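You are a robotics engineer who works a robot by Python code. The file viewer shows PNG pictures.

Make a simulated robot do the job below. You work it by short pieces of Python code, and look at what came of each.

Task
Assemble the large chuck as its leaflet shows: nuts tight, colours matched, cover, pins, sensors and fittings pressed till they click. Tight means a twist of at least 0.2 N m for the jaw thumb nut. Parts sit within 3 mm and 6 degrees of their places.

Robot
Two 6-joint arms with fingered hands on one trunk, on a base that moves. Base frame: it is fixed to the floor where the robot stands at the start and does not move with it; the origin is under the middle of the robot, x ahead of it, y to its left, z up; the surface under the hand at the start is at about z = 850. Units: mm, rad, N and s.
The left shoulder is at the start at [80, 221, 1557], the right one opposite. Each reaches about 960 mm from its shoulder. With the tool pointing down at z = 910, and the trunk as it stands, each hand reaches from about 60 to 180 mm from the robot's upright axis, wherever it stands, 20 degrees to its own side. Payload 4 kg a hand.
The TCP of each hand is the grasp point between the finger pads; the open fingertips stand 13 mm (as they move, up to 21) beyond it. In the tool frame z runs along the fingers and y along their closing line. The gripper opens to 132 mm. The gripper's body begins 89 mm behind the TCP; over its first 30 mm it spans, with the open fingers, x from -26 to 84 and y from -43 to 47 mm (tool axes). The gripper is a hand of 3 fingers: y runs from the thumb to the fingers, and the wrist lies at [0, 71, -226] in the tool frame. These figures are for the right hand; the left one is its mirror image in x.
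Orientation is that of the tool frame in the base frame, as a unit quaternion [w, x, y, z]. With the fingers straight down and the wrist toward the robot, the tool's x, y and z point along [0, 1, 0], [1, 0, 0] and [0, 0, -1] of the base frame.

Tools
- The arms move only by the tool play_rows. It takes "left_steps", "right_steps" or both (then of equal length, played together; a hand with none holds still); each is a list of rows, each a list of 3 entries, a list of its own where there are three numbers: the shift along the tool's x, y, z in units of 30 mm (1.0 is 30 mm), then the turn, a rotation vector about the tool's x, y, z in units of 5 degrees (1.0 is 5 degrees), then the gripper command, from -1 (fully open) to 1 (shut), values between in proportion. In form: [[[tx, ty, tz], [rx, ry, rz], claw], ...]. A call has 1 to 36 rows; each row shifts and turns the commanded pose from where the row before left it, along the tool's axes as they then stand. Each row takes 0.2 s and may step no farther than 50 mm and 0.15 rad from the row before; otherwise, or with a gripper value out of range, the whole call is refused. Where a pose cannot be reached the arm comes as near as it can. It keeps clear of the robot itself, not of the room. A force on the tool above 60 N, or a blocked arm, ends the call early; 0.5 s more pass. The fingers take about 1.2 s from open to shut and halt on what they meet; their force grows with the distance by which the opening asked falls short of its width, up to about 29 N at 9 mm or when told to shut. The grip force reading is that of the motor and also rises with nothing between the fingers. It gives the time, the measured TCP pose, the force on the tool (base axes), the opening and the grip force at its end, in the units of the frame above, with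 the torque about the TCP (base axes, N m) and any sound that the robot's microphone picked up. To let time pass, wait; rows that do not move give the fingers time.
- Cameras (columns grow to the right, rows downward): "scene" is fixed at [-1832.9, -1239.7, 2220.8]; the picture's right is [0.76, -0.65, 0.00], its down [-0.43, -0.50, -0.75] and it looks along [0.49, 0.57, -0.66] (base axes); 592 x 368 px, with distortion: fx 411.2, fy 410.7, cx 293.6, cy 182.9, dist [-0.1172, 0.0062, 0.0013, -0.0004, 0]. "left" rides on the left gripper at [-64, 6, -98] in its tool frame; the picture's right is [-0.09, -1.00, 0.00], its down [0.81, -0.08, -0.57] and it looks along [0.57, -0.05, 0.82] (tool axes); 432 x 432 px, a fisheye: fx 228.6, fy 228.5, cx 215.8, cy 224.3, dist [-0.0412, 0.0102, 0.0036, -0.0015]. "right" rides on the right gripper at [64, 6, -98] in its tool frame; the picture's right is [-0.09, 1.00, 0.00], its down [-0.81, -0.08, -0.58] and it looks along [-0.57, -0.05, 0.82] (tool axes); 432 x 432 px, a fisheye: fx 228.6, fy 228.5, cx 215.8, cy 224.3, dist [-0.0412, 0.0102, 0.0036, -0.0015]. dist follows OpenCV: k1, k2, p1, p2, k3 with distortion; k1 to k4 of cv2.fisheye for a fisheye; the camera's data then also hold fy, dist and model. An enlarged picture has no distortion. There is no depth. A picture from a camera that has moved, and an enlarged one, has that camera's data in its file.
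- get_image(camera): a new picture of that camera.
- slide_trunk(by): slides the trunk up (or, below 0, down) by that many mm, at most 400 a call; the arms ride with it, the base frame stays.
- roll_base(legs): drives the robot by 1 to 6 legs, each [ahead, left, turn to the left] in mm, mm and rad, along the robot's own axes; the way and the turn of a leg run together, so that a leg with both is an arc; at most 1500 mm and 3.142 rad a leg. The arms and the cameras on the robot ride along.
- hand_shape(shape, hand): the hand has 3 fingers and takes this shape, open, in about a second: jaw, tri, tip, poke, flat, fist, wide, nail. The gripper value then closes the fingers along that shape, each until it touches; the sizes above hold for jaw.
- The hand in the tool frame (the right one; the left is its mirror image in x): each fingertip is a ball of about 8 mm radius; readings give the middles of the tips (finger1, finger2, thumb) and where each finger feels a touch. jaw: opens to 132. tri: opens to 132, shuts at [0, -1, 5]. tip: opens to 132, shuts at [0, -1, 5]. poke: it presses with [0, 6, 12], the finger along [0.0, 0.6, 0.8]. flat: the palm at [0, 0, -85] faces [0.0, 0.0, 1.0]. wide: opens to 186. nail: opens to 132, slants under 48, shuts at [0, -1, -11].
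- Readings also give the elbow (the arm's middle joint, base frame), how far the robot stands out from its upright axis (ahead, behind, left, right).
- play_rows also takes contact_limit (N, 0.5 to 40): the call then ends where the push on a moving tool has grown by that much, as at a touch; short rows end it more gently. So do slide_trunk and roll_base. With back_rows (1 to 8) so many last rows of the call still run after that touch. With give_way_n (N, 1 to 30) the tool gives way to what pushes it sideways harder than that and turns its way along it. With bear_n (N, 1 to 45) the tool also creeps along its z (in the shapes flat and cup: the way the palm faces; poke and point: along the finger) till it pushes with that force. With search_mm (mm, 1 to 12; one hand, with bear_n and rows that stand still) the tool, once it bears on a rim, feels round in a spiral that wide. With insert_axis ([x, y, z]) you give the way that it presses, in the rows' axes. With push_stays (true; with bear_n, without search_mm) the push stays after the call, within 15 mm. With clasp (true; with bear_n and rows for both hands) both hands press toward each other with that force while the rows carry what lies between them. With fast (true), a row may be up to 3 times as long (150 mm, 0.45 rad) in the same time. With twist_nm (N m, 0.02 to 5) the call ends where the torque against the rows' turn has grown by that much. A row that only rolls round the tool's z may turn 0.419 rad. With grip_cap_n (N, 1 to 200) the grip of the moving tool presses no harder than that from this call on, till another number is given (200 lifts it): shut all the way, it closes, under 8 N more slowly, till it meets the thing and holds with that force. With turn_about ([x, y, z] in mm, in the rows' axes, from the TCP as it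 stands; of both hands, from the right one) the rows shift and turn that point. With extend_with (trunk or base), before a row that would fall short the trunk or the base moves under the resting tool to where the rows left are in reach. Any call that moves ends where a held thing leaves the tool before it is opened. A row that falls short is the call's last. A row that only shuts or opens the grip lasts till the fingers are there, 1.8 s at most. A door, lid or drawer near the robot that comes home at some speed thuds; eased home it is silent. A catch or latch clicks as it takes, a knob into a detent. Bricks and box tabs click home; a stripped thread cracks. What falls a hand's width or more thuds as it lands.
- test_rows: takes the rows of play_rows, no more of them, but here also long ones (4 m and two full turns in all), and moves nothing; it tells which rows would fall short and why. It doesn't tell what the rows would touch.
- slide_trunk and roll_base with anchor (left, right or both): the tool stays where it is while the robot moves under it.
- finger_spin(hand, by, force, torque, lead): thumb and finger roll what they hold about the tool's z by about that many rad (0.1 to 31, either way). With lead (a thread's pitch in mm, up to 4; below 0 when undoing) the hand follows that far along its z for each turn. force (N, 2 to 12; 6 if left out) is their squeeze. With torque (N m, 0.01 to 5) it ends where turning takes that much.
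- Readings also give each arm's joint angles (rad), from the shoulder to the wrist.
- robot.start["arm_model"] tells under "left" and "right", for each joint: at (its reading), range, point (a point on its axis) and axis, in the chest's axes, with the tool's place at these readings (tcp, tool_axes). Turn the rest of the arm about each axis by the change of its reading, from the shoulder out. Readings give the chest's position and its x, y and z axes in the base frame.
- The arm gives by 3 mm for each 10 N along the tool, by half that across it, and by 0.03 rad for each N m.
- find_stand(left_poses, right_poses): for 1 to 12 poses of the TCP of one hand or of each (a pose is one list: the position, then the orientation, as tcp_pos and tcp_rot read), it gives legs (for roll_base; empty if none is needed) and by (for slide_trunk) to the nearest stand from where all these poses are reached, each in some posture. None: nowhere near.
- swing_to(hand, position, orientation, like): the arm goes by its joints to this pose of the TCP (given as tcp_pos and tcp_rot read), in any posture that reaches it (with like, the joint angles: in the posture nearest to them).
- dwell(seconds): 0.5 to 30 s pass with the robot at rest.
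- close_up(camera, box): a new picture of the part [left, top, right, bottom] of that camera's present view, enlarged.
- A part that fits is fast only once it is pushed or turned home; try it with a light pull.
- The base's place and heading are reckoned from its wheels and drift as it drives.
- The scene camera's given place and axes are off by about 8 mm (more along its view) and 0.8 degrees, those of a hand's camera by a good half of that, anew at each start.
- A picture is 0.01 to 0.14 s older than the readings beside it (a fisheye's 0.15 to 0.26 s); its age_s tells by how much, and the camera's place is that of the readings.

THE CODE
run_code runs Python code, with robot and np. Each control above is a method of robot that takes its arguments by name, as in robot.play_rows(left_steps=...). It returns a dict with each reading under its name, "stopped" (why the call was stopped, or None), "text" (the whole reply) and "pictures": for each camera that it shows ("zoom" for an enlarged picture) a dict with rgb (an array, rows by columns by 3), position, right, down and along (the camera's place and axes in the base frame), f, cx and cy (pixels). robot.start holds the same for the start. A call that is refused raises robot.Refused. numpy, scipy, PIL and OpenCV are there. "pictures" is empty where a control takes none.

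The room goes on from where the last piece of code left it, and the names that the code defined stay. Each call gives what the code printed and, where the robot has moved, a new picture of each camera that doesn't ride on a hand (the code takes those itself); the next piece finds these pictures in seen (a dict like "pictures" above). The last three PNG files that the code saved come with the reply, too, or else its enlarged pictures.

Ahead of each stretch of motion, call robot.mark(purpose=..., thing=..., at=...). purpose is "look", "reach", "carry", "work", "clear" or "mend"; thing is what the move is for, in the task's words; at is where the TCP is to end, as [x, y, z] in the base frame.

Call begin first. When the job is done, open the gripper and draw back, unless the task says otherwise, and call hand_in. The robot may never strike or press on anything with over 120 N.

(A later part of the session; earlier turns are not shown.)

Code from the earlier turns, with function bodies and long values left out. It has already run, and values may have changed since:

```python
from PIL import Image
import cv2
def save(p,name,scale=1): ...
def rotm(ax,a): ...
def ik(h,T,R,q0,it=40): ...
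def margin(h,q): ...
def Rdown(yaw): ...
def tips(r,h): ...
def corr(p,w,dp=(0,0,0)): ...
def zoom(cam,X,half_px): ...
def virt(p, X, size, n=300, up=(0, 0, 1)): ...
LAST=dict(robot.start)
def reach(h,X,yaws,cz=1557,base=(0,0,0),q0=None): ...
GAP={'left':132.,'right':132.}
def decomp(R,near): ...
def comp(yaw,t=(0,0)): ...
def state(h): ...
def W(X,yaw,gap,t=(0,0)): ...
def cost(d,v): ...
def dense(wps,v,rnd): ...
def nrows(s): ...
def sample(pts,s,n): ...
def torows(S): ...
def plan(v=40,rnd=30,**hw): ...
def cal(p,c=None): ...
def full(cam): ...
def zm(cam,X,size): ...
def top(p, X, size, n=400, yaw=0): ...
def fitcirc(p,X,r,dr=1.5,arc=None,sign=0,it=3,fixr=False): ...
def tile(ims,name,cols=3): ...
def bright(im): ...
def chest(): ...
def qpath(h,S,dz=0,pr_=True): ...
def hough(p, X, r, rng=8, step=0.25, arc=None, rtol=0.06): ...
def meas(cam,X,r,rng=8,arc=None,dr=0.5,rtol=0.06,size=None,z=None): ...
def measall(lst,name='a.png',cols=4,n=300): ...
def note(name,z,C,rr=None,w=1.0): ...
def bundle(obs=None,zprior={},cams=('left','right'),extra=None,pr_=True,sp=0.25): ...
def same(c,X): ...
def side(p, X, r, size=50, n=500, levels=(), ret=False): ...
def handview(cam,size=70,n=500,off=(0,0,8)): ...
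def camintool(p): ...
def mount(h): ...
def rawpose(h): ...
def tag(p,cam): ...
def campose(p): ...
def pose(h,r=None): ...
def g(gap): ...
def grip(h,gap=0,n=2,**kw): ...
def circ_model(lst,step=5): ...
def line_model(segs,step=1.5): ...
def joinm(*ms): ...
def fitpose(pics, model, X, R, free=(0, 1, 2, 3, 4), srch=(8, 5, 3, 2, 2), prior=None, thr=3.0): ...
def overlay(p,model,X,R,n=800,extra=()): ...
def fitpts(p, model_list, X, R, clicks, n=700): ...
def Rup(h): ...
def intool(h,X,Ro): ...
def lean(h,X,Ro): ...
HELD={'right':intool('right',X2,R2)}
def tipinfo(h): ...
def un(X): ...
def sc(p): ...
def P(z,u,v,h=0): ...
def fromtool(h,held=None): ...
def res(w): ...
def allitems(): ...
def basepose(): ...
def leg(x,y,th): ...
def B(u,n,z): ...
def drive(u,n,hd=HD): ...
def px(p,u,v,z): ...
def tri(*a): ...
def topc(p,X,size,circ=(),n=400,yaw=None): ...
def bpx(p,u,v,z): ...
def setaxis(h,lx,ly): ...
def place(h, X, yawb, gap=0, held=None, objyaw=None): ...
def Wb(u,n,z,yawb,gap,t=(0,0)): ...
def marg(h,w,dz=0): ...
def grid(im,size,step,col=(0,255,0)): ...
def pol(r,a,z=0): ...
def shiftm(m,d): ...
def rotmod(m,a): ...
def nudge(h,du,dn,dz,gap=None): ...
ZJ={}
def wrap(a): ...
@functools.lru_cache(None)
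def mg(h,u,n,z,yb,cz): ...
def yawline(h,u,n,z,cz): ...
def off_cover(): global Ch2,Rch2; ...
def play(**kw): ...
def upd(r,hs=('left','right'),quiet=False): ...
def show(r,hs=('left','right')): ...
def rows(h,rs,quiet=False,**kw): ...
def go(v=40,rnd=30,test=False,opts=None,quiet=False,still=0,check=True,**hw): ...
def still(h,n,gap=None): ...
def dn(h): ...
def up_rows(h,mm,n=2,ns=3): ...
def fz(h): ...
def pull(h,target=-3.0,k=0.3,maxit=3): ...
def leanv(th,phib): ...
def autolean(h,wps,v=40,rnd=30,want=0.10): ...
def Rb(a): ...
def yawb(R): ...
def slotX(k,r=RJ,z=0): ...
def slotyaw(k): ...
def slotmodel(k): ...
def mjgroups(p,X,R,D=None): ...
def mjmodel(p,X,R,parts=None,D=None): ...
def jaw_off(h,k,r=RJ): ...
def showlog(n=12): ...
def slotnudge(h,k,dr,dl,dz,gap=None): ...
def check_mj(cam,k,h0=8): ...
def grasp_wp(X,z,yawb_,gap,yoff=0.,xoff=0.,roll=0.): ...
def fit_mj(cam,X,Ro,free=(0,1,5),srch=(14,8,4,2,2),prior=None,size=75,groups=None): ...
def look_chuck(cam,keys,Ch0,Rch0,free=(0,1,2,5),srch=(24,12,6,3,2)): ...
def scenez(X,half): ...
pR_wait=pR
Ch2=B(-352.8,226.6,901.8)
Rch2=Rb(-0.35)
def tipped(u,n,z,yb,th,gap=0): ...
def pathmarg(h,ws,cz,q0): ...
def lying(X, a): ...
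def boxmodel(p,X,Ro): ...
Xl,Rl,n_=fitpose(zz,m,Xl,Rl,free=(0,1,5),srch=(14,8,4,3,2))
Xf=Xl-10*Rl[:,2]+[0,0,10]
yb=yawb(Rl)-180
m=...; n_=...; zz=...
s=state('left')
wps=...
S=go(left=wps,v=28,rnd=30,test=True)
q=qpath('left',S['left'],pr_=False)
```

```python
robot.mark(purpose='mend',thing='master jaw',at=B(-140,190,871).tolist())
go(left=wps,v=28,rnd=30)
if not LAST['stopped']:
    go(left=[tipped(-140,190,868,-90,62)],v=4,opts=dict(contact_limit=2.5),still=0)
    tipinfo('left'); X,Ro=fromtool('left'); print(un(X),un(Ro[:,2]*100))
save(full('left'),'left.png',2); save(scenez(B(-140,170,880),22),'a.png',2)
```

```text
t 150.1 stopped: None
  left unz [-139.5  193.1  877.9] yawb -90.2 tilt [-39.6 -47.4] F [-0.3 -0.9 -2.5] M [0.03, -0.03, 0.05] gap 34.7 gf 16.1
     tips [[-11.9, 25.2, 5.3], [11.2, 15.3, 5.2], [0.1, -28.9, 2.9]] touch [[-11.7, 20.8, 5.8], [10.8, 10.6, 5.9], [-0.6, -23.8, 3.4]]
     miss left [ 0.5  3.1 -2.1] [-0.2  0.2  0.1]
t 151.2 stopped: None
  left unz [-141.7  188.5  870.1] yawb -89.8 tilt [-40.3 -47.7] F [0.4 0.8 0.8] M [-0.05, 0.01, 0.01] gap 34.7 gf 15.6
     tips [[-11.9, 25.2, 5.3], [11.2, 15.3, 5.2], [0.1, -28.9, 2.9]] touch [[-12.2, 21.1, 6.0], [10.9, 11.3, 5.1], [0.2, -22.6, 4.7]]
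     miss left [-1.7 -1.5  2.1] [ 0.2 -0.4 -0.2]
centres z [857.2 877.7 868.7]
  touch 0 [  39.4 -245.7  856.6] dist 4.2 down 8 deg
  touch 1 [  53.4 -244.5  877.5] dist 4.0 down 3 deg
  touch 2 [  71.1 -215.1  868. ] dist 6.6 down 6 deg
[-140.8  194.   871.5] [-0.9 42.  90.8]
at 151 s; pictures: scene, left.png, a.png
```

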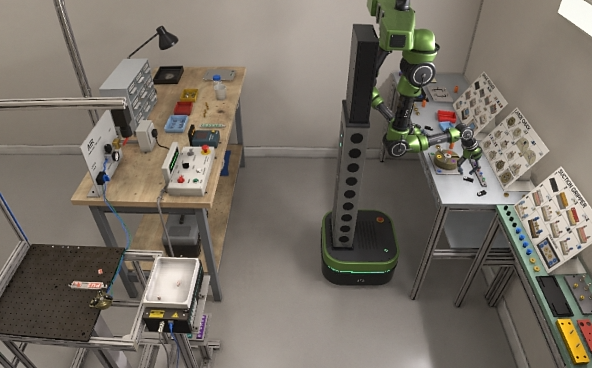

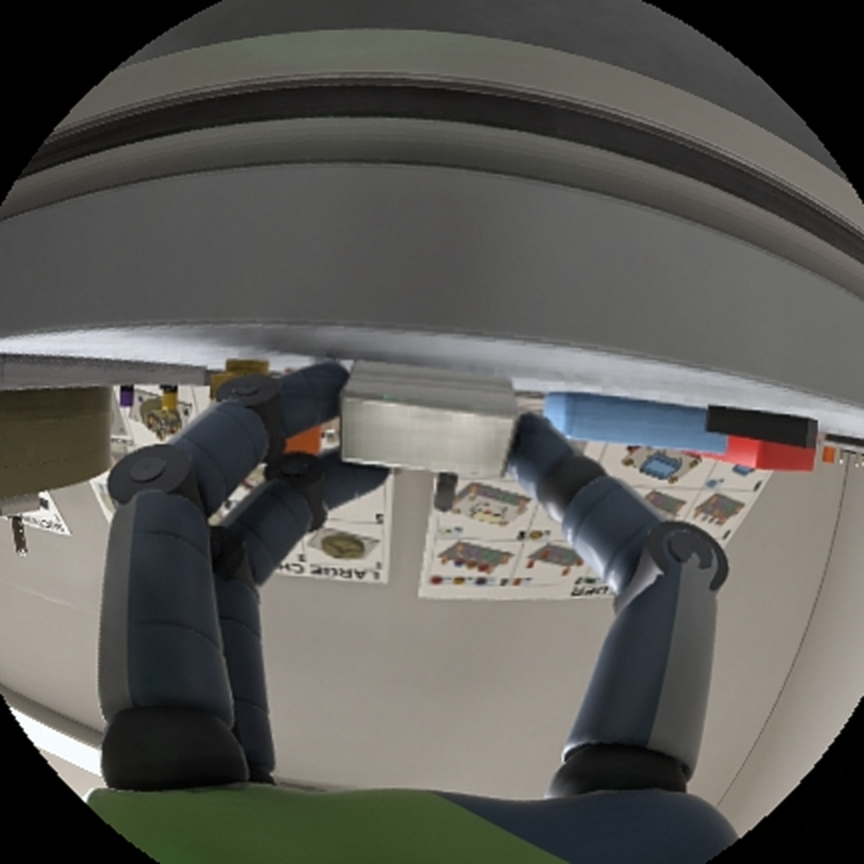

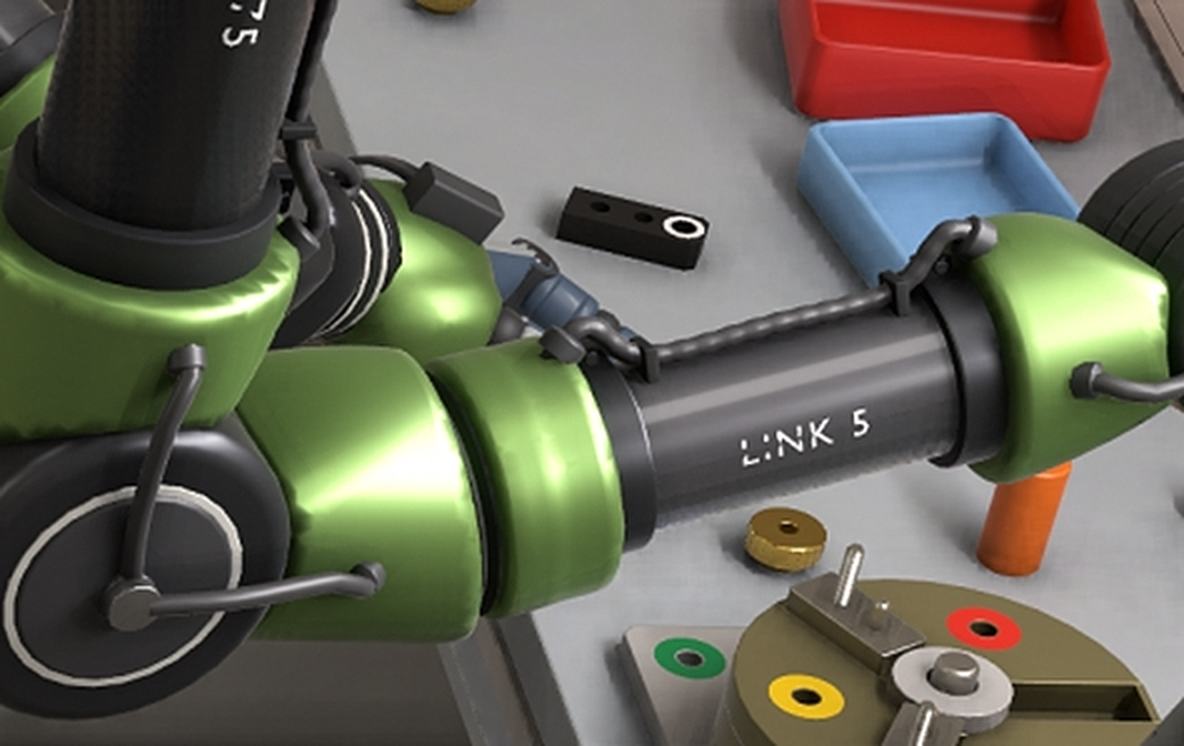

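```python
go(left=[nudge('left',0,0,1.5,60)],still=3)
z=zm('left',B(-141,186,865),90); Image.fromarray(bright(virt(z,B(-141,186,868),80,700))).save('a.png')
```

```text
t 153.8 stopped: None
  left unz [-139.9  188.7  871.2] yawb -89.7 tilt [-40.1 -47.6] F [-0.3 -0.1 -0.3] M [0.0, 0.0, -0.01] gap 59.6 gf 0.0
     miss left [ 1.8  0.2 -0.4] [0.  0.1 0.1]
at 154 s; pictures: scene, a.png
```

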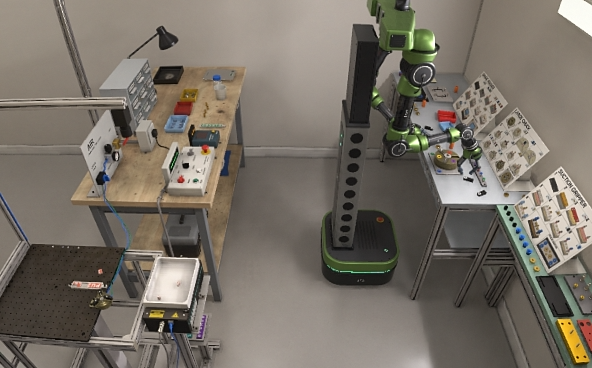

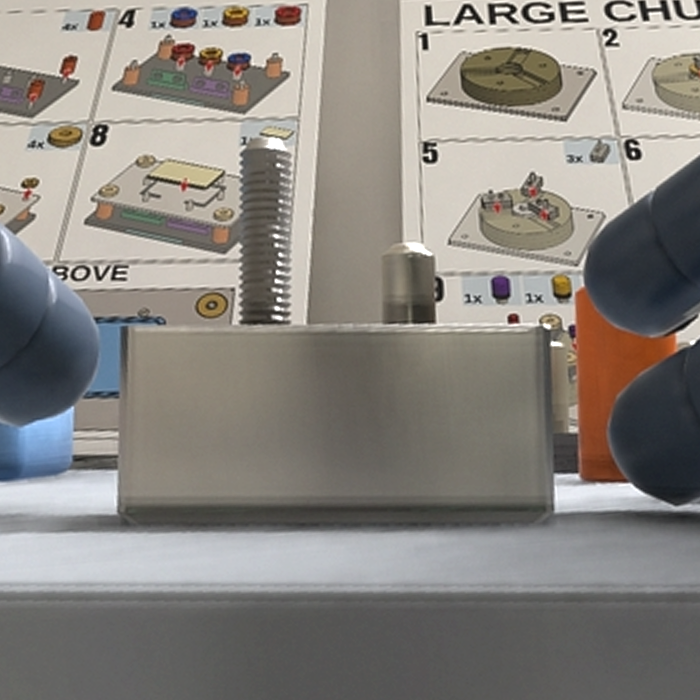

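```python
robot.mark(purpose='clear',thing='master jaw',at=B(-140,189,948).tolist())
upd(robot.slide_trunk(by=76),quiet=True); print(LAST['chest position'])
Xm=B(-140,185,869.6); Rm=Rb(90)
robot.mark(purpose='reach',thing='master jaw',at=Xm.tolist())
go(left=[tipped(-40,235,985,-100,35,40),Wb(95,240,975,-116,34)],right=[Wb(-420,230,1000,170,34),grasp_wp(Xm,975,180,34,roll=3.5),grasp_wp(Xm,912,180,34,roll=3.5)],v=36,rnd=40,still=2)
Xm,Rm,im=fit_mj('right',Xm,Rm,srch=(40,25,15,8,4,2),groups='xy',size=85); Image.fromarray(im).save('a.png')
```

```text
[-358.5, -141.9, 1581.8]
t 158.7 stopped: None
  left unz [ 96.5 239.4 975.6] yawb -116.3 tilt [-0.1 -0.2] F [ 0.5  0.1 -0.1] M [-0.01, -0.02, 0.0] gap 35.6 gf 0.0
  right unz [-140.6  185.2  913.2] yawb 180.0 tilt [2.2 3. ] F [-0.2  0.2 -0. ] M [0.02, -0.02, 0.0] gap 32.6 gf 0.0
     miss left [ 1.5 -0.6  0.6] [-0.3 -0.1 -0.2]
     miss right [-0.6 -0.1  1.2] [-0.  -0.1  0.4]
jaw [-139.2  184.   869.6] yaw 90.34 tilt [0. 0.] (45, 124)
at 159 s; pictures: scene, a.png
```

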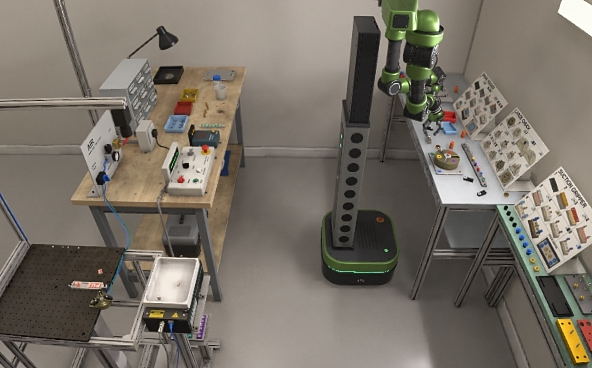

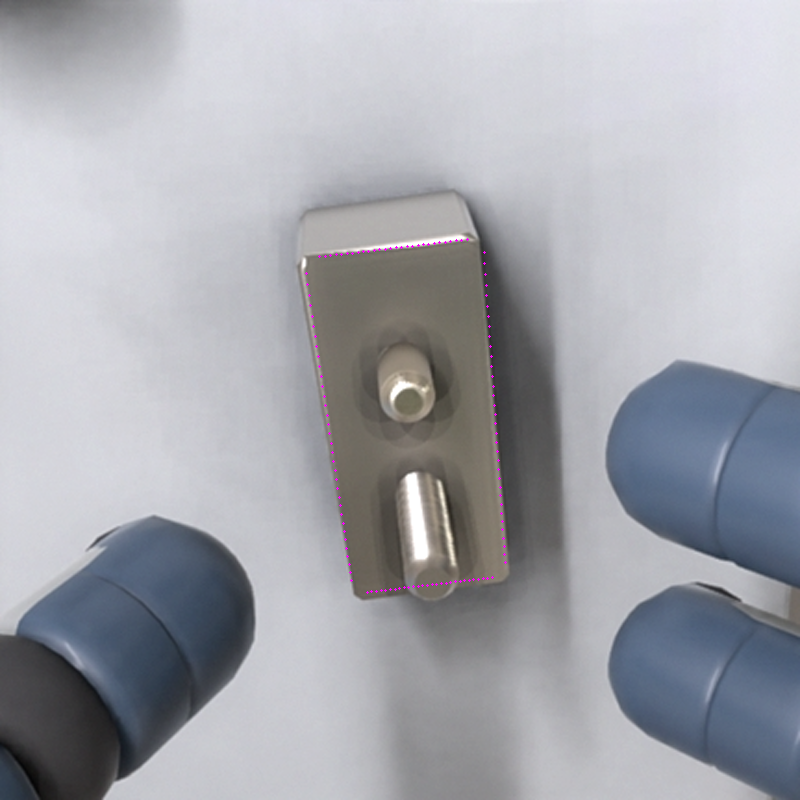

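```python
import inspect
print(HELD, GAP)
print(state('right'), state('left'))
```

```text
{'right': (array([-0.2,  1.7, -0.4]), array([[-1. , -0. , -0.1],
       [-0. ,  1. ,  0.2],
       [ 0.1,  0.2, -1. ]])), 'left': (array([ 3.8, -0.9,  4.3]), array([[ 0., -0.,  1.],
       [-1.,  0.,  0.],
       [-0., -1., -0.]]))} {'left': np.float64(34.0), 'right': np.float64(34.0)}
[  51.4 -226.7  913.2  140.     2.2    3.    34. ] [ 245.4  -80.   975.6 -156.3   -0.1   -0.2   34. ]
at 159 s; pictures: none, as the robot has not moved
```

```python
Xm_,Rm_,im=fit_mj('right',Xm,Rm)
p=full('right'); 
tile([im,cv2.resize(bright(p['rgb']),(800,800))],'a.png',2)
print(un(Xm),yawb(Rm)); print(LAST['right_fingertips'])
print(grasp_wp(Xm,868,yawb(Rm)+90,30,0.3,roll=3.5), state('right'))
```

```text
jaw [-139.2  184.1  869.6] yaw 90.38 tilt [0. 0.] (83, 224)
[-139.2  184.   869.6] 90.34315038432771
[[12.4, 23.5, 5.0], [-11.9, 23.0, 4.7], [0.4, -26.3, 4.1]]
[  51.9 -225.3  868.   140.3    2.2    2.7   30. ] [  51.4 -226.7  913.2  140.     2.2    3.    34. ]
at 159 s; pictures: a.png
```

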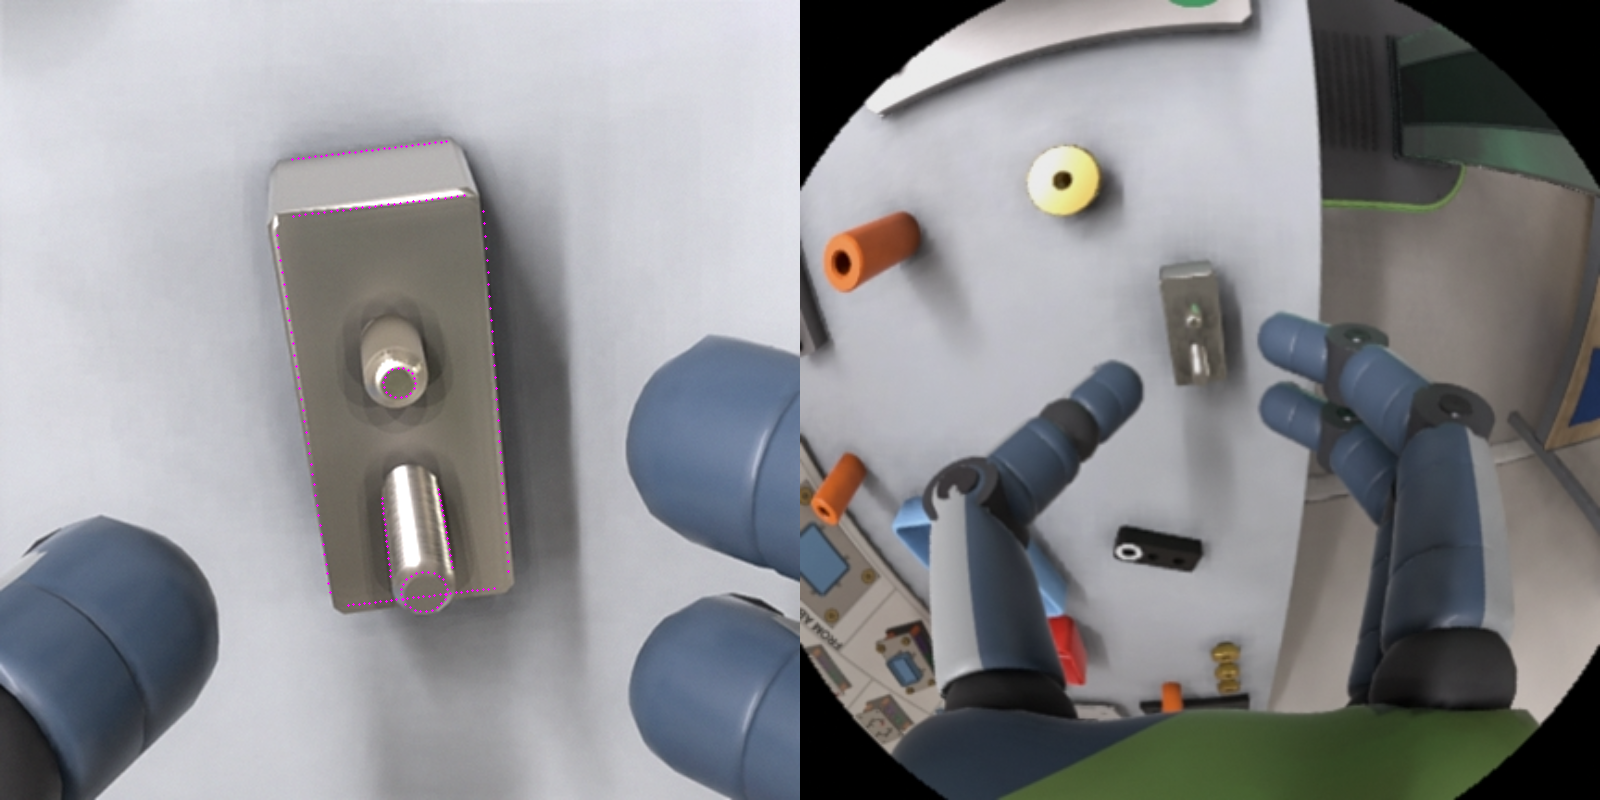

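```python
robot.mark(purpose='reach',thing='master jaw',at=[float(Xm[0]),float(Xm[1]),868.0])
r=go(right=[grasp_wp(Xm,868,yawb(Rm)+90,30,0.3,roll=3.5)],v=25,still=2)
Xm,Rm,im=fit_mj('right',Xm,Rm); a,b=lean('right',Xm,Rm); tipinfo('right')
Image.fromarray(im).save('a.png')
```

```text
t 159.9 stopped: None
  right unz [-138.3  185.8  868. ] yawb 180.3 tilt [2.6 2.6] F [-0.2  0.4 -0.5] M [-0.01, 0.01, -0.02] gap 29.1 gf 0.0
     miss right [0.9 1.2 0. ] [-0.   0.4 -0.1]
jaw [-138.3  184.2  869.6] yaw 90.26 tilt [0. 0.] (63, 224)
in tool [-0.05, 1.68, -1.47] axis lean deg (x,y) [-0.3  3.7]
centres z [864.4 864.7 861.5]
at 160 s; pictures: scene, a.png
```

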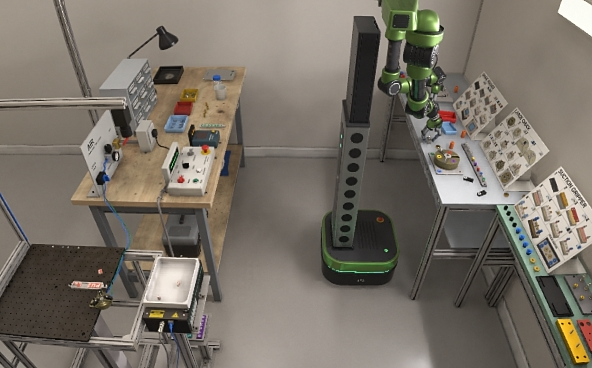

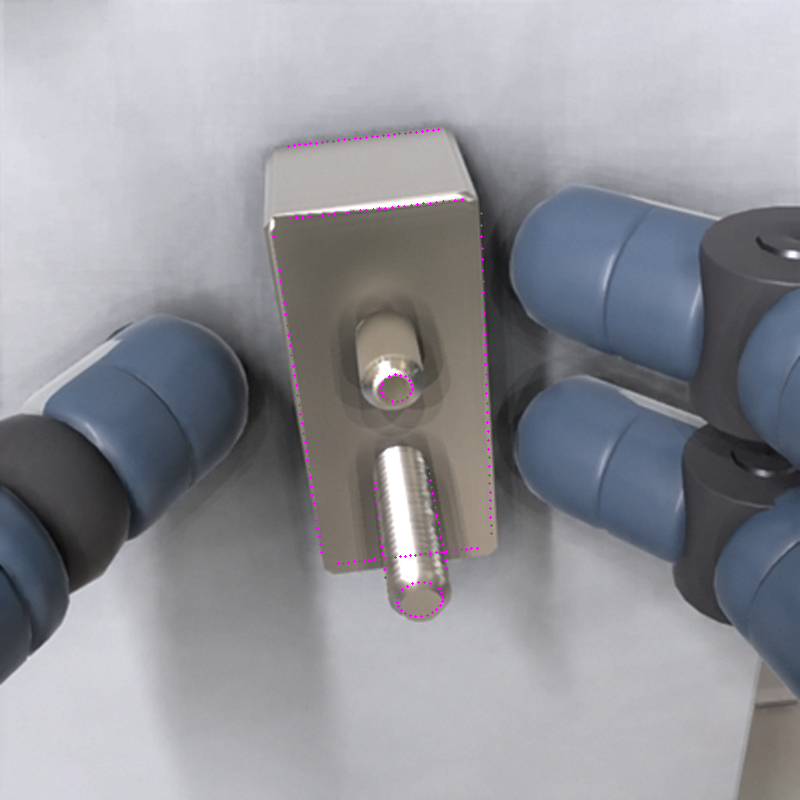

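```python
Xm,Rm,im=fit_mj('right',Xm,Rm,free=(0,1,2,5)); a,b=lean('right',Xm,Rm)
r=grip('right',0,4,grip_cap_n=15); tipinfo('right')
Xm,Rm,im=fit_mj('right',Xm,Rm,free=range(6),prior=[3,3,2,2,2,2]); a,b=lean('right',Xm,Rm); HELD['right']=(a,b)
Image.fromarray(im).save('a.png')
```

```text
jaw [-139.5  184.4  872.6] yaw 91.39 tilt [0. 0.] (115, 224)
in tool [1.16, 1.7, -4.5] axis lean deg (x,y) [-0.3  3.7]
t 161.3 stopped: None
  right unz [-138.5  185.7  867.6] yawb 180.3 tilt [2.6 2.7] F [-0.1 -0.2  0. ] M [0.01, -0.01, 0.04] gap 16.4 gf 15.1
     tips [[11.9, 15.6, 5.3], [-12.1, 15.3, 4.0], [0.0, -16.4, 2.8]] touch [[10.8, 10.0, 5.0], [-12.8, 10.0, 4.9], [-0.6, -10.3, 4.3]]
centres z [863.3 864.7 863.7]
  touch 0 [  38.5 -227.2  863.2] dist 5.7 down 1 deg
  touch 1 [  53.6 -209.   863.4] dist 5.4 down 13 deg
  touch 2 [  61.4 -231.4  862.6] dist 6.3 down 10 deg
jaw [-138.8  184.8  872.2] yaw 91.09 tilt [-1.3 -0.4] (129, 224)
in tool [0.34, 1.22, -4.52] axis lean deg (x,y) [1.  4.1]
at 161 s; pictures: scene, a.png
```

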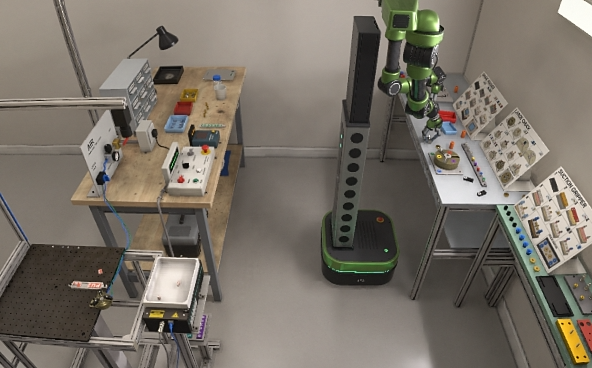

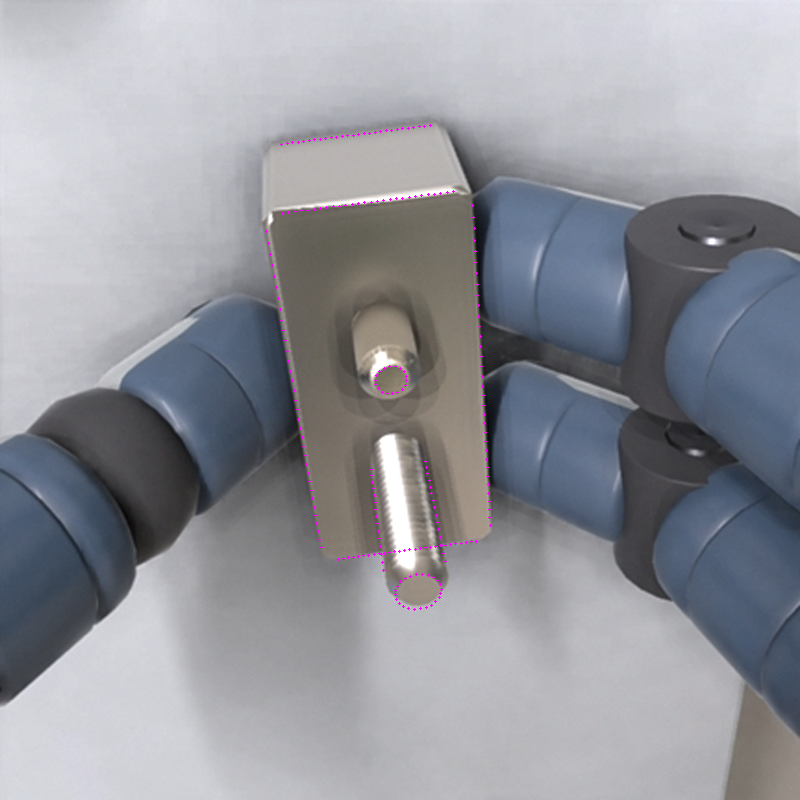

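```python
a,b=HELD['right']; HELD['right']=(np.array([0.2,1.2,-3.5]),b); setaxis('right',0.3,3.8)
w=place('right',slotX('A',z=32),90,0,objyaw=slotyaw('A')); print(un(w[:3]),w)
s=state('right'); w1=s.copy(); w1[2]=935; w1[6]=0
w2=w.copy(); w2[:3]=B(-275,255,968); w2[3]=w[3]+22
w3=w.copy(); w3[2]=962
S=go(right=[w1,w2,w3,w],v=35,test=True); qpath('right',S['right'])
```

```text
[-354.   268.8  930.2] [ -21.7 -444.   930.2   48.9    3.1   -2.3    0. ]
15 rows: every row is in reach
right
[[-1.06  0.38  0.86 -0.66 -0.99 -1.79  0.    0.81]
 [-1.06  0.35  0.96 -0.63 -1.05 -1.84  0.    0.81]
 [-1.06  0.31  1.12 -0.6  -1.15 -1.9   0.    0.81]
 [-1.04  0.29  1.2  -0.61 -1.27 -1.85  0.    0.74]
 [-1.02  0.28  1.23 -0.63 -1.34 -1.76  0.    0.66]
 [-0.99  0.27  1.25 -0.64 -1.42 -1.68  0.    0.59]
 [-0.96  0.27  1.27 -0.65 -1.49 -1.6   0.    0.52]
 [-0.93  0.26  1.28 -0.65 -1.56 -1.52  0.    0.45]
 [-0.9   0.26  1.29 -0.64 -1.63 -1.44  0.    0.38]
 [-0.86  0.26  1.3  -0.63 -1.69 -1.37  0.    0.31]
 [-0.82  0.26  1.32 -0.62 -1.76 -1.3   0.    0.25]
 [-0.78  0.26  1.33 -0.6  -1.81 -1.23  0.    0.19]
 [-0.72  0.24  1.34 -0.58 -1.86 -1.16  0.    0.14]
 [-0.66  0.23  1.36 -0.55 -1.91 -1.1   0.    0.1 ]
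 [-0.61  0.22  1.31 -0.53 -1.9  -1.03  0.    0.11]
 [-0.61  0.23  1.26 -0.52 -1.86 -1.    0.    0.15]]
at 161 s; pictures: scene
```

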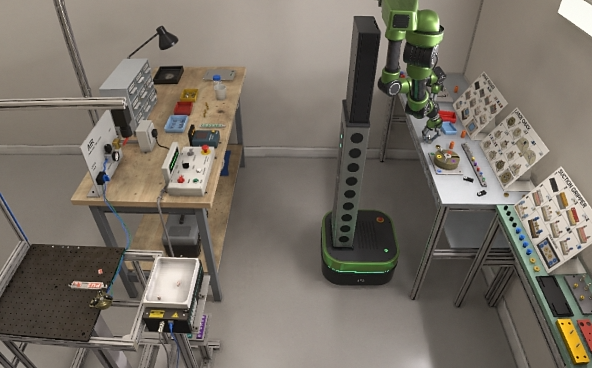

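```python
robot.mark(purpose='carry',thing='master jaw',at=w[:3].tolist())
r=go(right=[w1,w2,w3,w],v=35,still=2); tipinfo('right')
X,Ro=fromtool('right'); X,Ro,im=fit_mj('right',X,Ro,free=range(6),prior=[2,2,1,1,1,2],groups='xysd'); lean('right',X,Ro)
p=full('right'); tile([im,cv2.resize(bright(p['rgb']),(800,800))],'a.png',2)
```

```text
t 164.8 stopped: None
  right unz [-353.2  269.8  928.4] yawb 88.9 tilt [ 2.7 -2.4] F [ 0.1  0.6 -2.1] M [0.05, 0.0, -0.01] gap 16.4 gf 15.3
     tips [[11.9, 15.6, 5.3], [-12.1, 15.3, 4.0], [0.0, -16.4, 2.8]] touch [[10.1, 10.0, 4.6], [-11.8, 10.6, 4.7], [-0.4, -9.8, 4.0]]
     miss right [ 0.9  1.  -1.8] [-0.  -0.3 -0.1]
centres z [924.1 925.4 924.5]
  touch 0 [ -21.2 -429.6  924.4] dist 5.9 down -3 deg
  touch 1 [  -4.3 -443.5  924.4] dist 4.8 down 12 deg
  touch 2 [ -26.3 -451.4  923.8] dist 6.7 down 7 deg
jaw [-352.3  270.   931.7] yaw -0.55 tilt [ 0.4 -0.1] (102, 196)
in tool [-0.25, 1.05, -3.26] axis lean deg (x,y) [0.1 4. ]
at 165 s; pictures: scene, a.png
```

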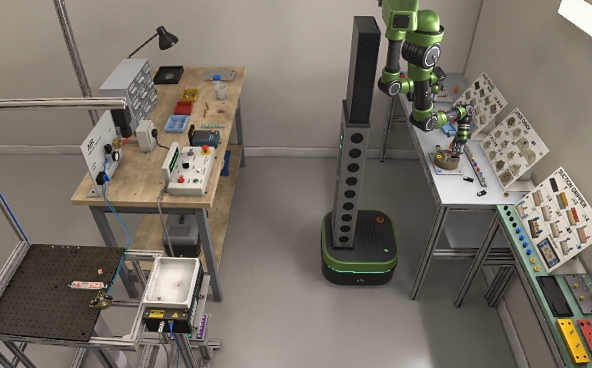

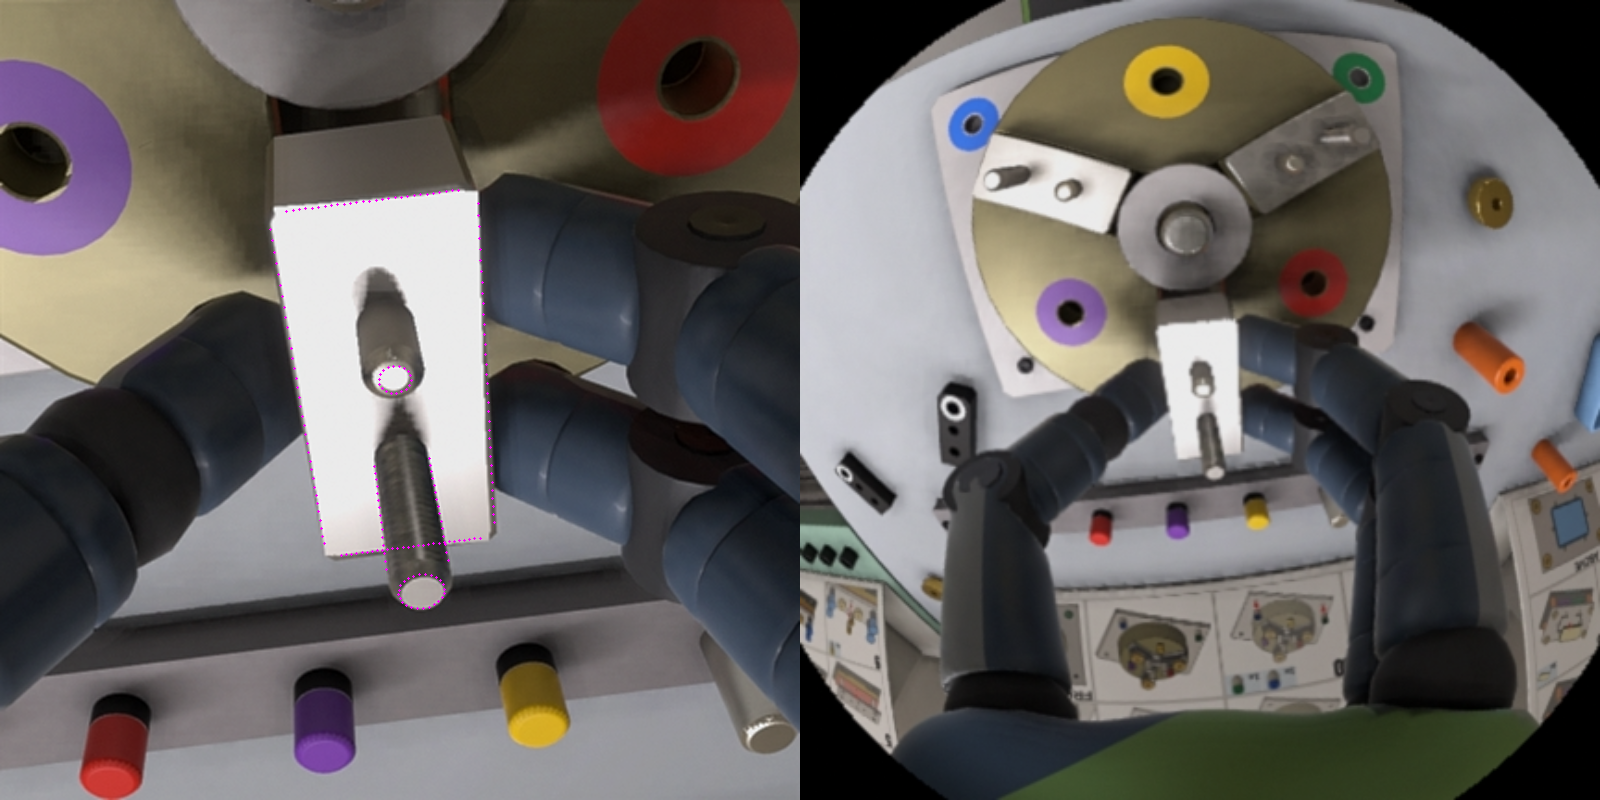

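```python
HELD['right']=intool('right',X,Ro)
Ch2,Rch2,zs=look_chuck('right',['red','yellow','purple'],Ch2,Rch2)
d=jaw_off('right','A')
# lower end face and slot edges
zz=zm('right',slotX('A',r=22,z=3),50)
X,Ro=fromtool('right'); G=mjgroups(zz,X,Ro)
ex=[Ch2+np.array([Rch2@np.array([r_,s*10.5,0]) for r_ in np.arange(18,40,1.)]) for s in (-1,1)]
Image.fromarray(overlay(zz,joinm(*G.values()),X,Ro,800,ex)).save('a.png')
```

```text
chuck [-351.6  228.   900.9] rot -0.29 [0. 0.] (120, 405)
off radial,lateral,height [-0.  -0.5 30.8] yaw -0.26 tilt [ 0.4 -0.1]
at 165 s; pictures: a.png
```

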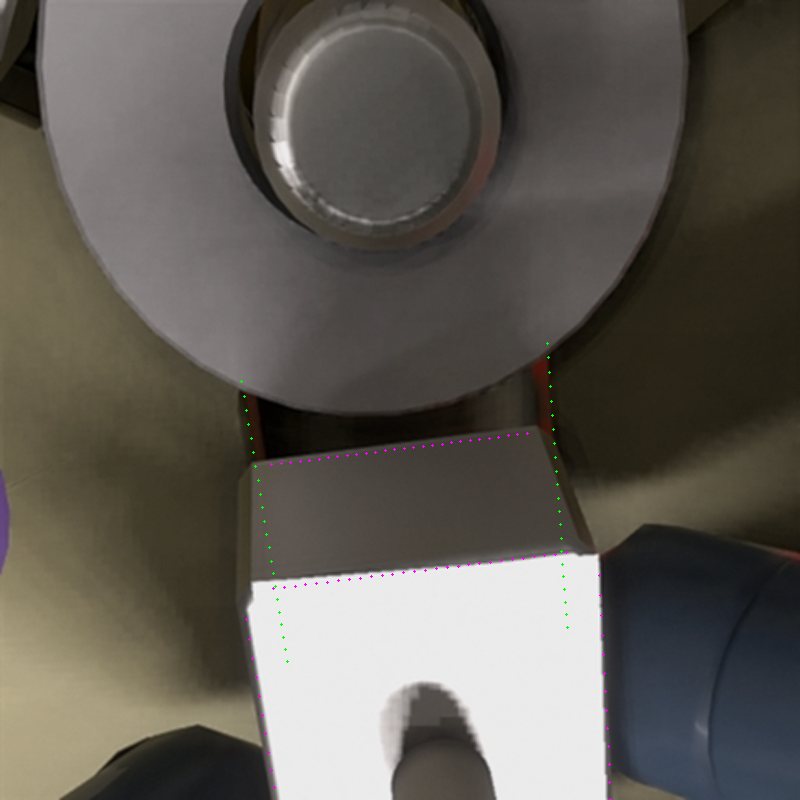

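```python
wa=slotnudge('right','A',0.3,0.5,-2.5); wb=slotnudge('right','A',0.3,0.5,-13.0); wa[3]+=0.25; wb[3]+=0.25
robot.mark(purpose='carry',thing='master jaw',at=wb[:3].tolist())
r=go(right=[wa,wb],v=3,rnd=1,still=2,opts=dict(contact_limit=3))
X,Ro=fromtool('right'); X,Ro,im=fit_mj('right',X,Ro,free=range(6),prior=[1,1,.5,1,1,1],groups='xysd'); HELD['right']=lean('right',X,Ro)
Ch2,Rch2,zs=look_chuck('right',['red','yellow','purple'],Ch2,Rch2); d=jaw_off('right','A')
Image.fromarray(im).save('a.png')
```

```text
t 166.7 stopped: stopped in row 7 (right hand): the force on the tool changed by as much as was asked; the commanded pose now lies on the row's line, as far along as the tool got
  right unz [-352.6  269.   917.7] yawb 88.8 tilt [ 2.6 -2.4] F [-0.   1.2 -0.2] M [-0.02, -0.02, 0.01] gap 16.8 gf 15.0
     tips [[11.9, 15.6, 5.3], [-12.1, 15.3, 4.0], [0.0, -16.4, 2.8]] touch [[12.0, 10.1, 5.0], [-12.1, 10.5, 5.0], [0.3, -10.0, 3.5]]
     miss right [ 0.1 -1.1  2.3] [-0.3 -0.1  0. ]
jaw [-351.7  269.4  921. ] yaw -0.81 tilt [ 0.5 -0.1] (102, 196)
in tool [-0.42, 1.04, -3.29] axis lean deg (x,y) [0.1 4. ]
chuck [-352.5  227.9  902.4] rot -0.40 [0. 0.] (104, 405)
off radial,lateral,height [-0.5  1.1 18.6] yaw -0.41 tilt [ 0.5 -0.1]
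at 167 s; pictures: scene, a.png
```

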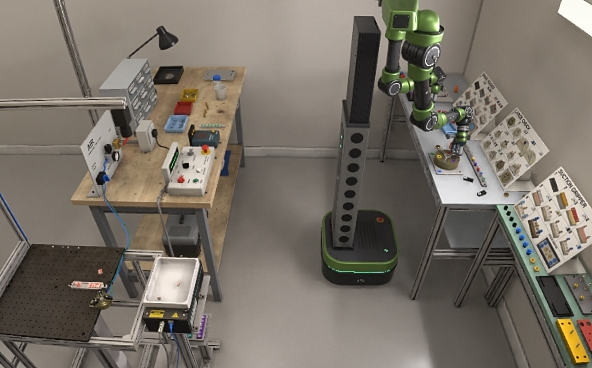

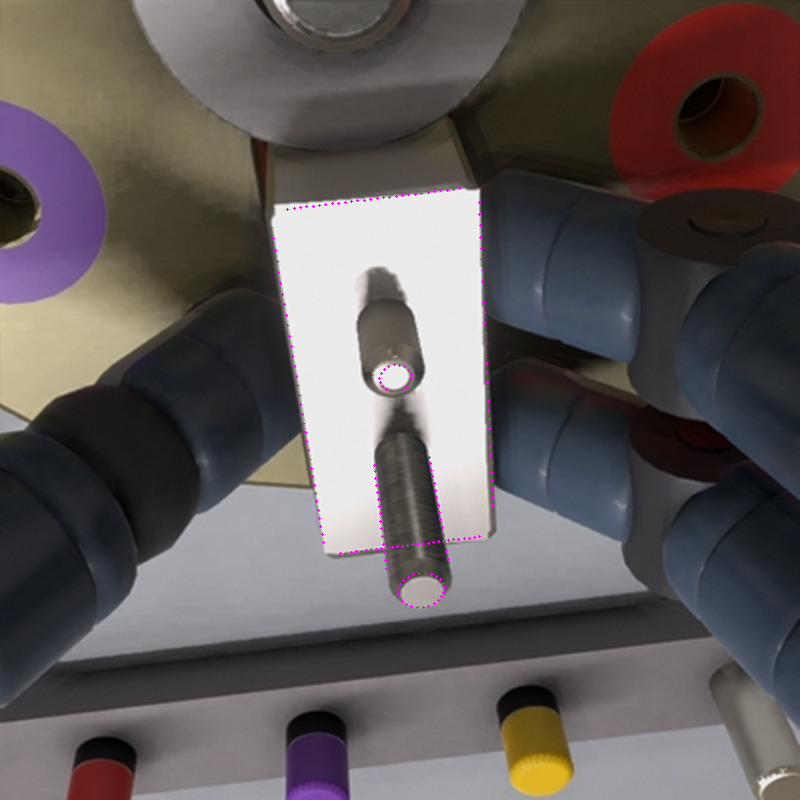

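```python
zz=zm('right',slotX('A',r=24,z=3),40)
X,Ro=fromtool('right'); G=mjgroups(zz,X,Ro)
ex=[Ch2+np.array([Rch2@np.array([r_,s*10.5,0]) for r_ in np.arange(18,40,1.)]) for s in (-1,1)]
im1=overlay(zz,joinm(*G.values()),X,Ro,800,ex)
im2=cv2.resize((255*(zz['rgb']/255.)**0.55).astype(np.uint8),(800,800),interpolation=cv2.INTER_CUBIC)
tile([im1,im2],'a.png',2); tipinfo('right')
```

```text
centres z [913.3 914.6 913.9]
  touch 0 [ -22.8 -427.2  913.3] dist 5.5 down 0 deg
  touch 1 [  -4.4 -442.8  913.3] dist 4.9 down 15 deg
  touch 2 [ -27.2 -450.1  913.6] dist 6.4 down 3 deg
at 167 s; pictures: a.png
```

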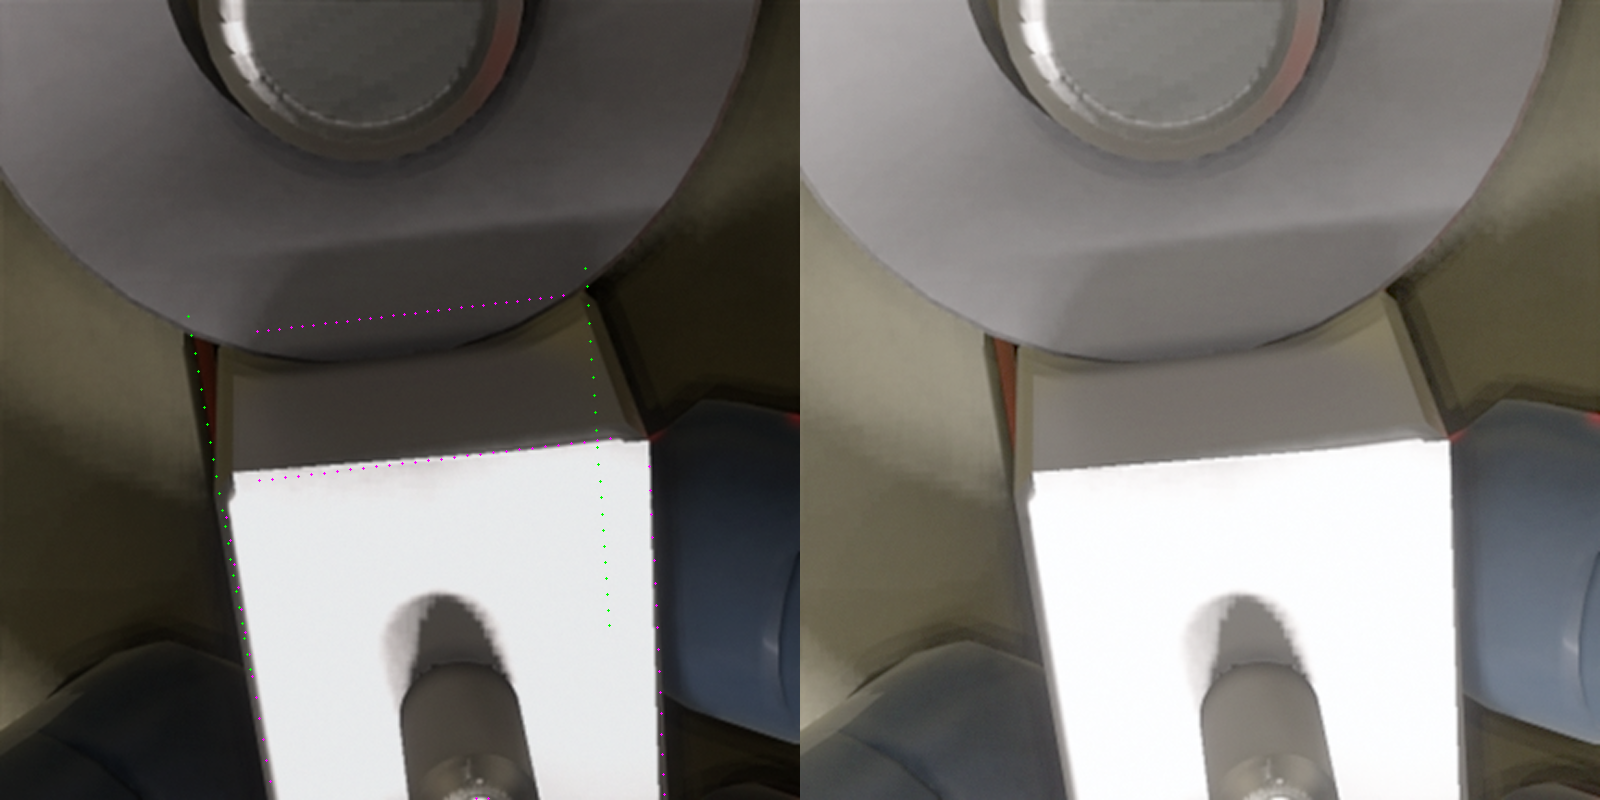

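```python
wa=slotnudge('right','A',0.3,-0.6,-0.3); wb=slotnudge('right','A',0.3,-0.6,-2.3)
r=go(right=[wa,wb],v=1,rnd=0.2,still=2,opts=dict(contact_limit=3))
X,Ro=fromtool('right'); X,Ro,im=fit_mj('right',X,Ro,free=range(6),prior=[1,1,.5,1,1,1],groups='xysd'); HELD['right']=lean('right',X,Ro)
Ch2,Rch2,zs=look_chuck('right',['red','yellow','purple'],Ch2,Rch2); d=jaw_off('right','A')
zz=zm('right',slotX('A',r=24,z=3),40)
im2=cv2.resize((255*(zz['rgb']/255.)**0.55).astype(np.uint8),(800,800),interpolation=cv2.INTER_CUBIC)
tile([im,im2],'a.png',2)
```

```text
t 168.2 stopped: stopped in row 5 (right hand): the force on the tool changed by as much as was asked; the commanded pose now lies on the row's line, as far along as the tool got
  right unz [-353.   269.1  918.5] yawb 88.9 tilt [ 2.7 -2.3] F [ 0.3  1.4 -0.5] M [0.0, 0.01, -0.02] gap 16.7 gf 14.7
     tips [[11.9, 15.6, 5.3], [-12.1, 15.3, 4.0], [0.0, -16.4, 2.8]] touch [[10.6, 10.4, 5.5], [-12.5, 10.2, 4.8], [0.8, -9.9, 4.6]]
     miss right [ 0.1 -0.2  3.1] [0.1 0.  0. ]
jaw [-352.1  269.6  921.8] yaw -0.69 tilt [ 0.3 -0.1] (95, 196)
in tool [-0.49, 1.11, -3.24] axis lean deg (x,y) [0.1 3.9]
chuck [-352.6  227.6  903.7] rot -0.29 [0. 0.] (99, 405)
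off radial,lateral,height [-0.   0.7 18.1] yaw -0.40 tilt [ 0.3 -0.1]
at 168 s; pictures: scene, a.png
```

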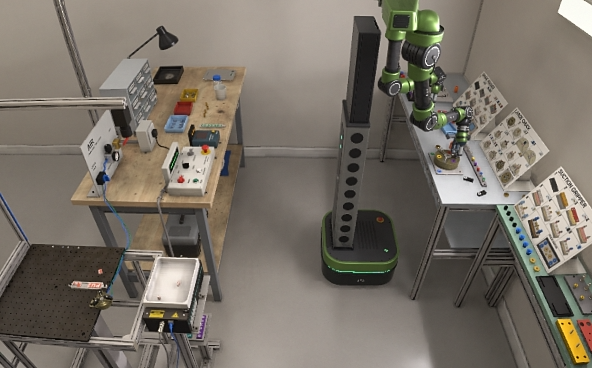

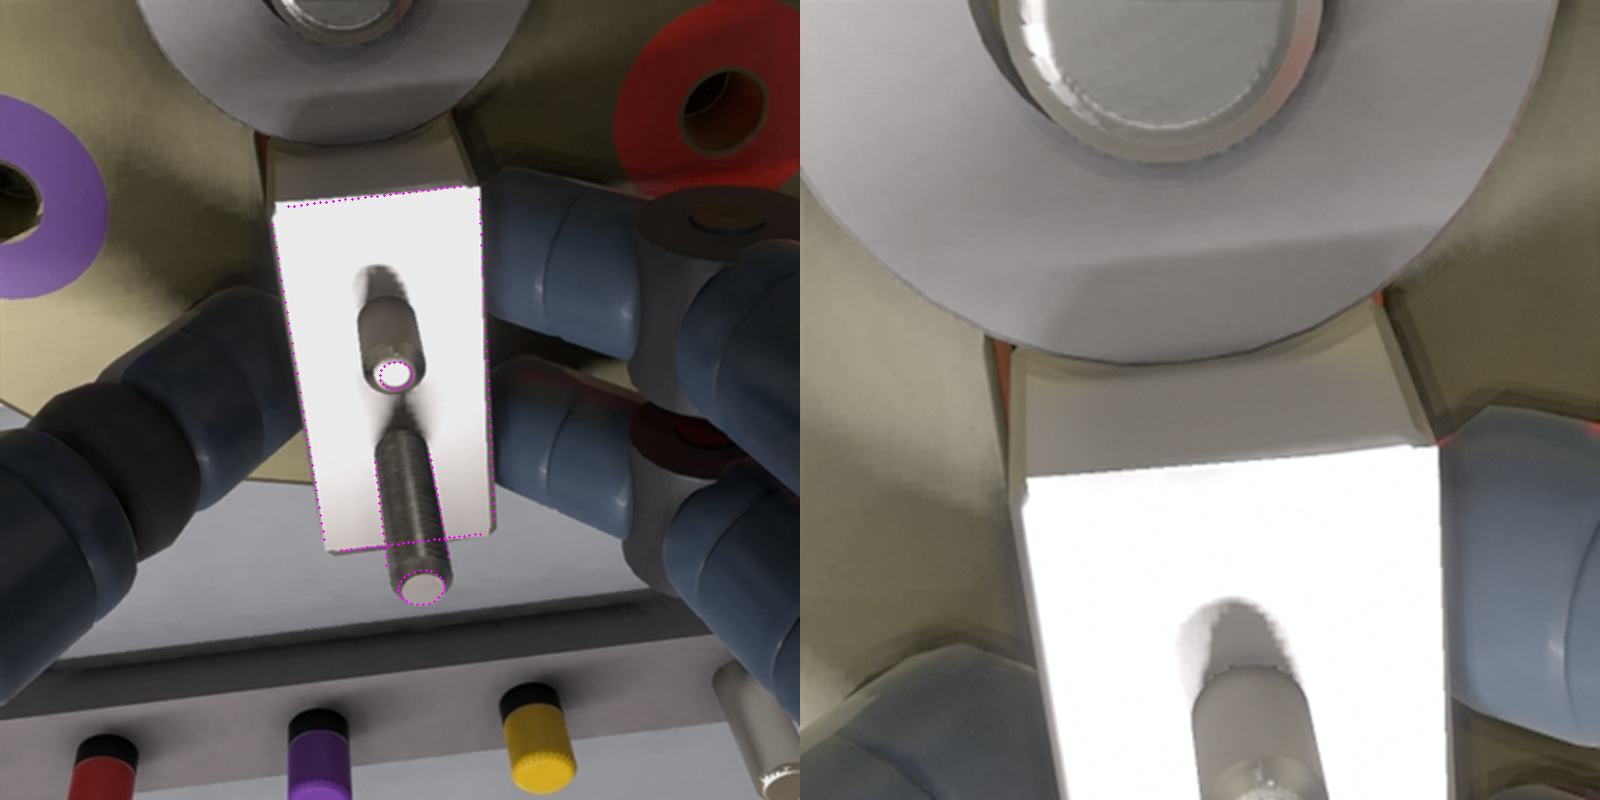

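```python
s=state('right'); w1=s.copy(); w1[6]=24; w1[2]+=1.2; w2=s.copy(); w2[6]=32; w2[2]+=3.5
robot.mark(purpose='clear',thing='master jaw',at=w2[:3].tolist())
v=np.array(dn('right'))
r=rows('right',[[(-v*0.8/30).tolist(),[0,0,0],g(24)],[(-v*1.2/30).tolist(),[0,0,0],g(28)],[(-v*1.5/30).tolist(),[0,0,0],g(33)]]+still('right',2,33))
Ch2,Rch2,zs=look_chuck('right',['red','yellow','purple'],Ch2,Rch2)
im=check_mj('right','A'); p=full('right'); tile([im,cv2.resize(bright(p['rgb']),(800,800))],'a.png',2)
```

```text
t 169.9 stopped: None
  right unz [-352.3  269.1  920.6] yawb 88.8 tilt [ 2.6 -2.4] F [-0.3 -0.2  0.2] M [-0.03, -0.01, -0.01] gap 32.9 gf 0.0
chuck [-352.4  227.8  902.4] rot -0.42 [0. 0.] (96, 405)
seated jaw [-4.1  0.2 15.2] tilt [ 1.2 -2.4] (70, 196)
at 170 s; pictures: scene, a.png
```

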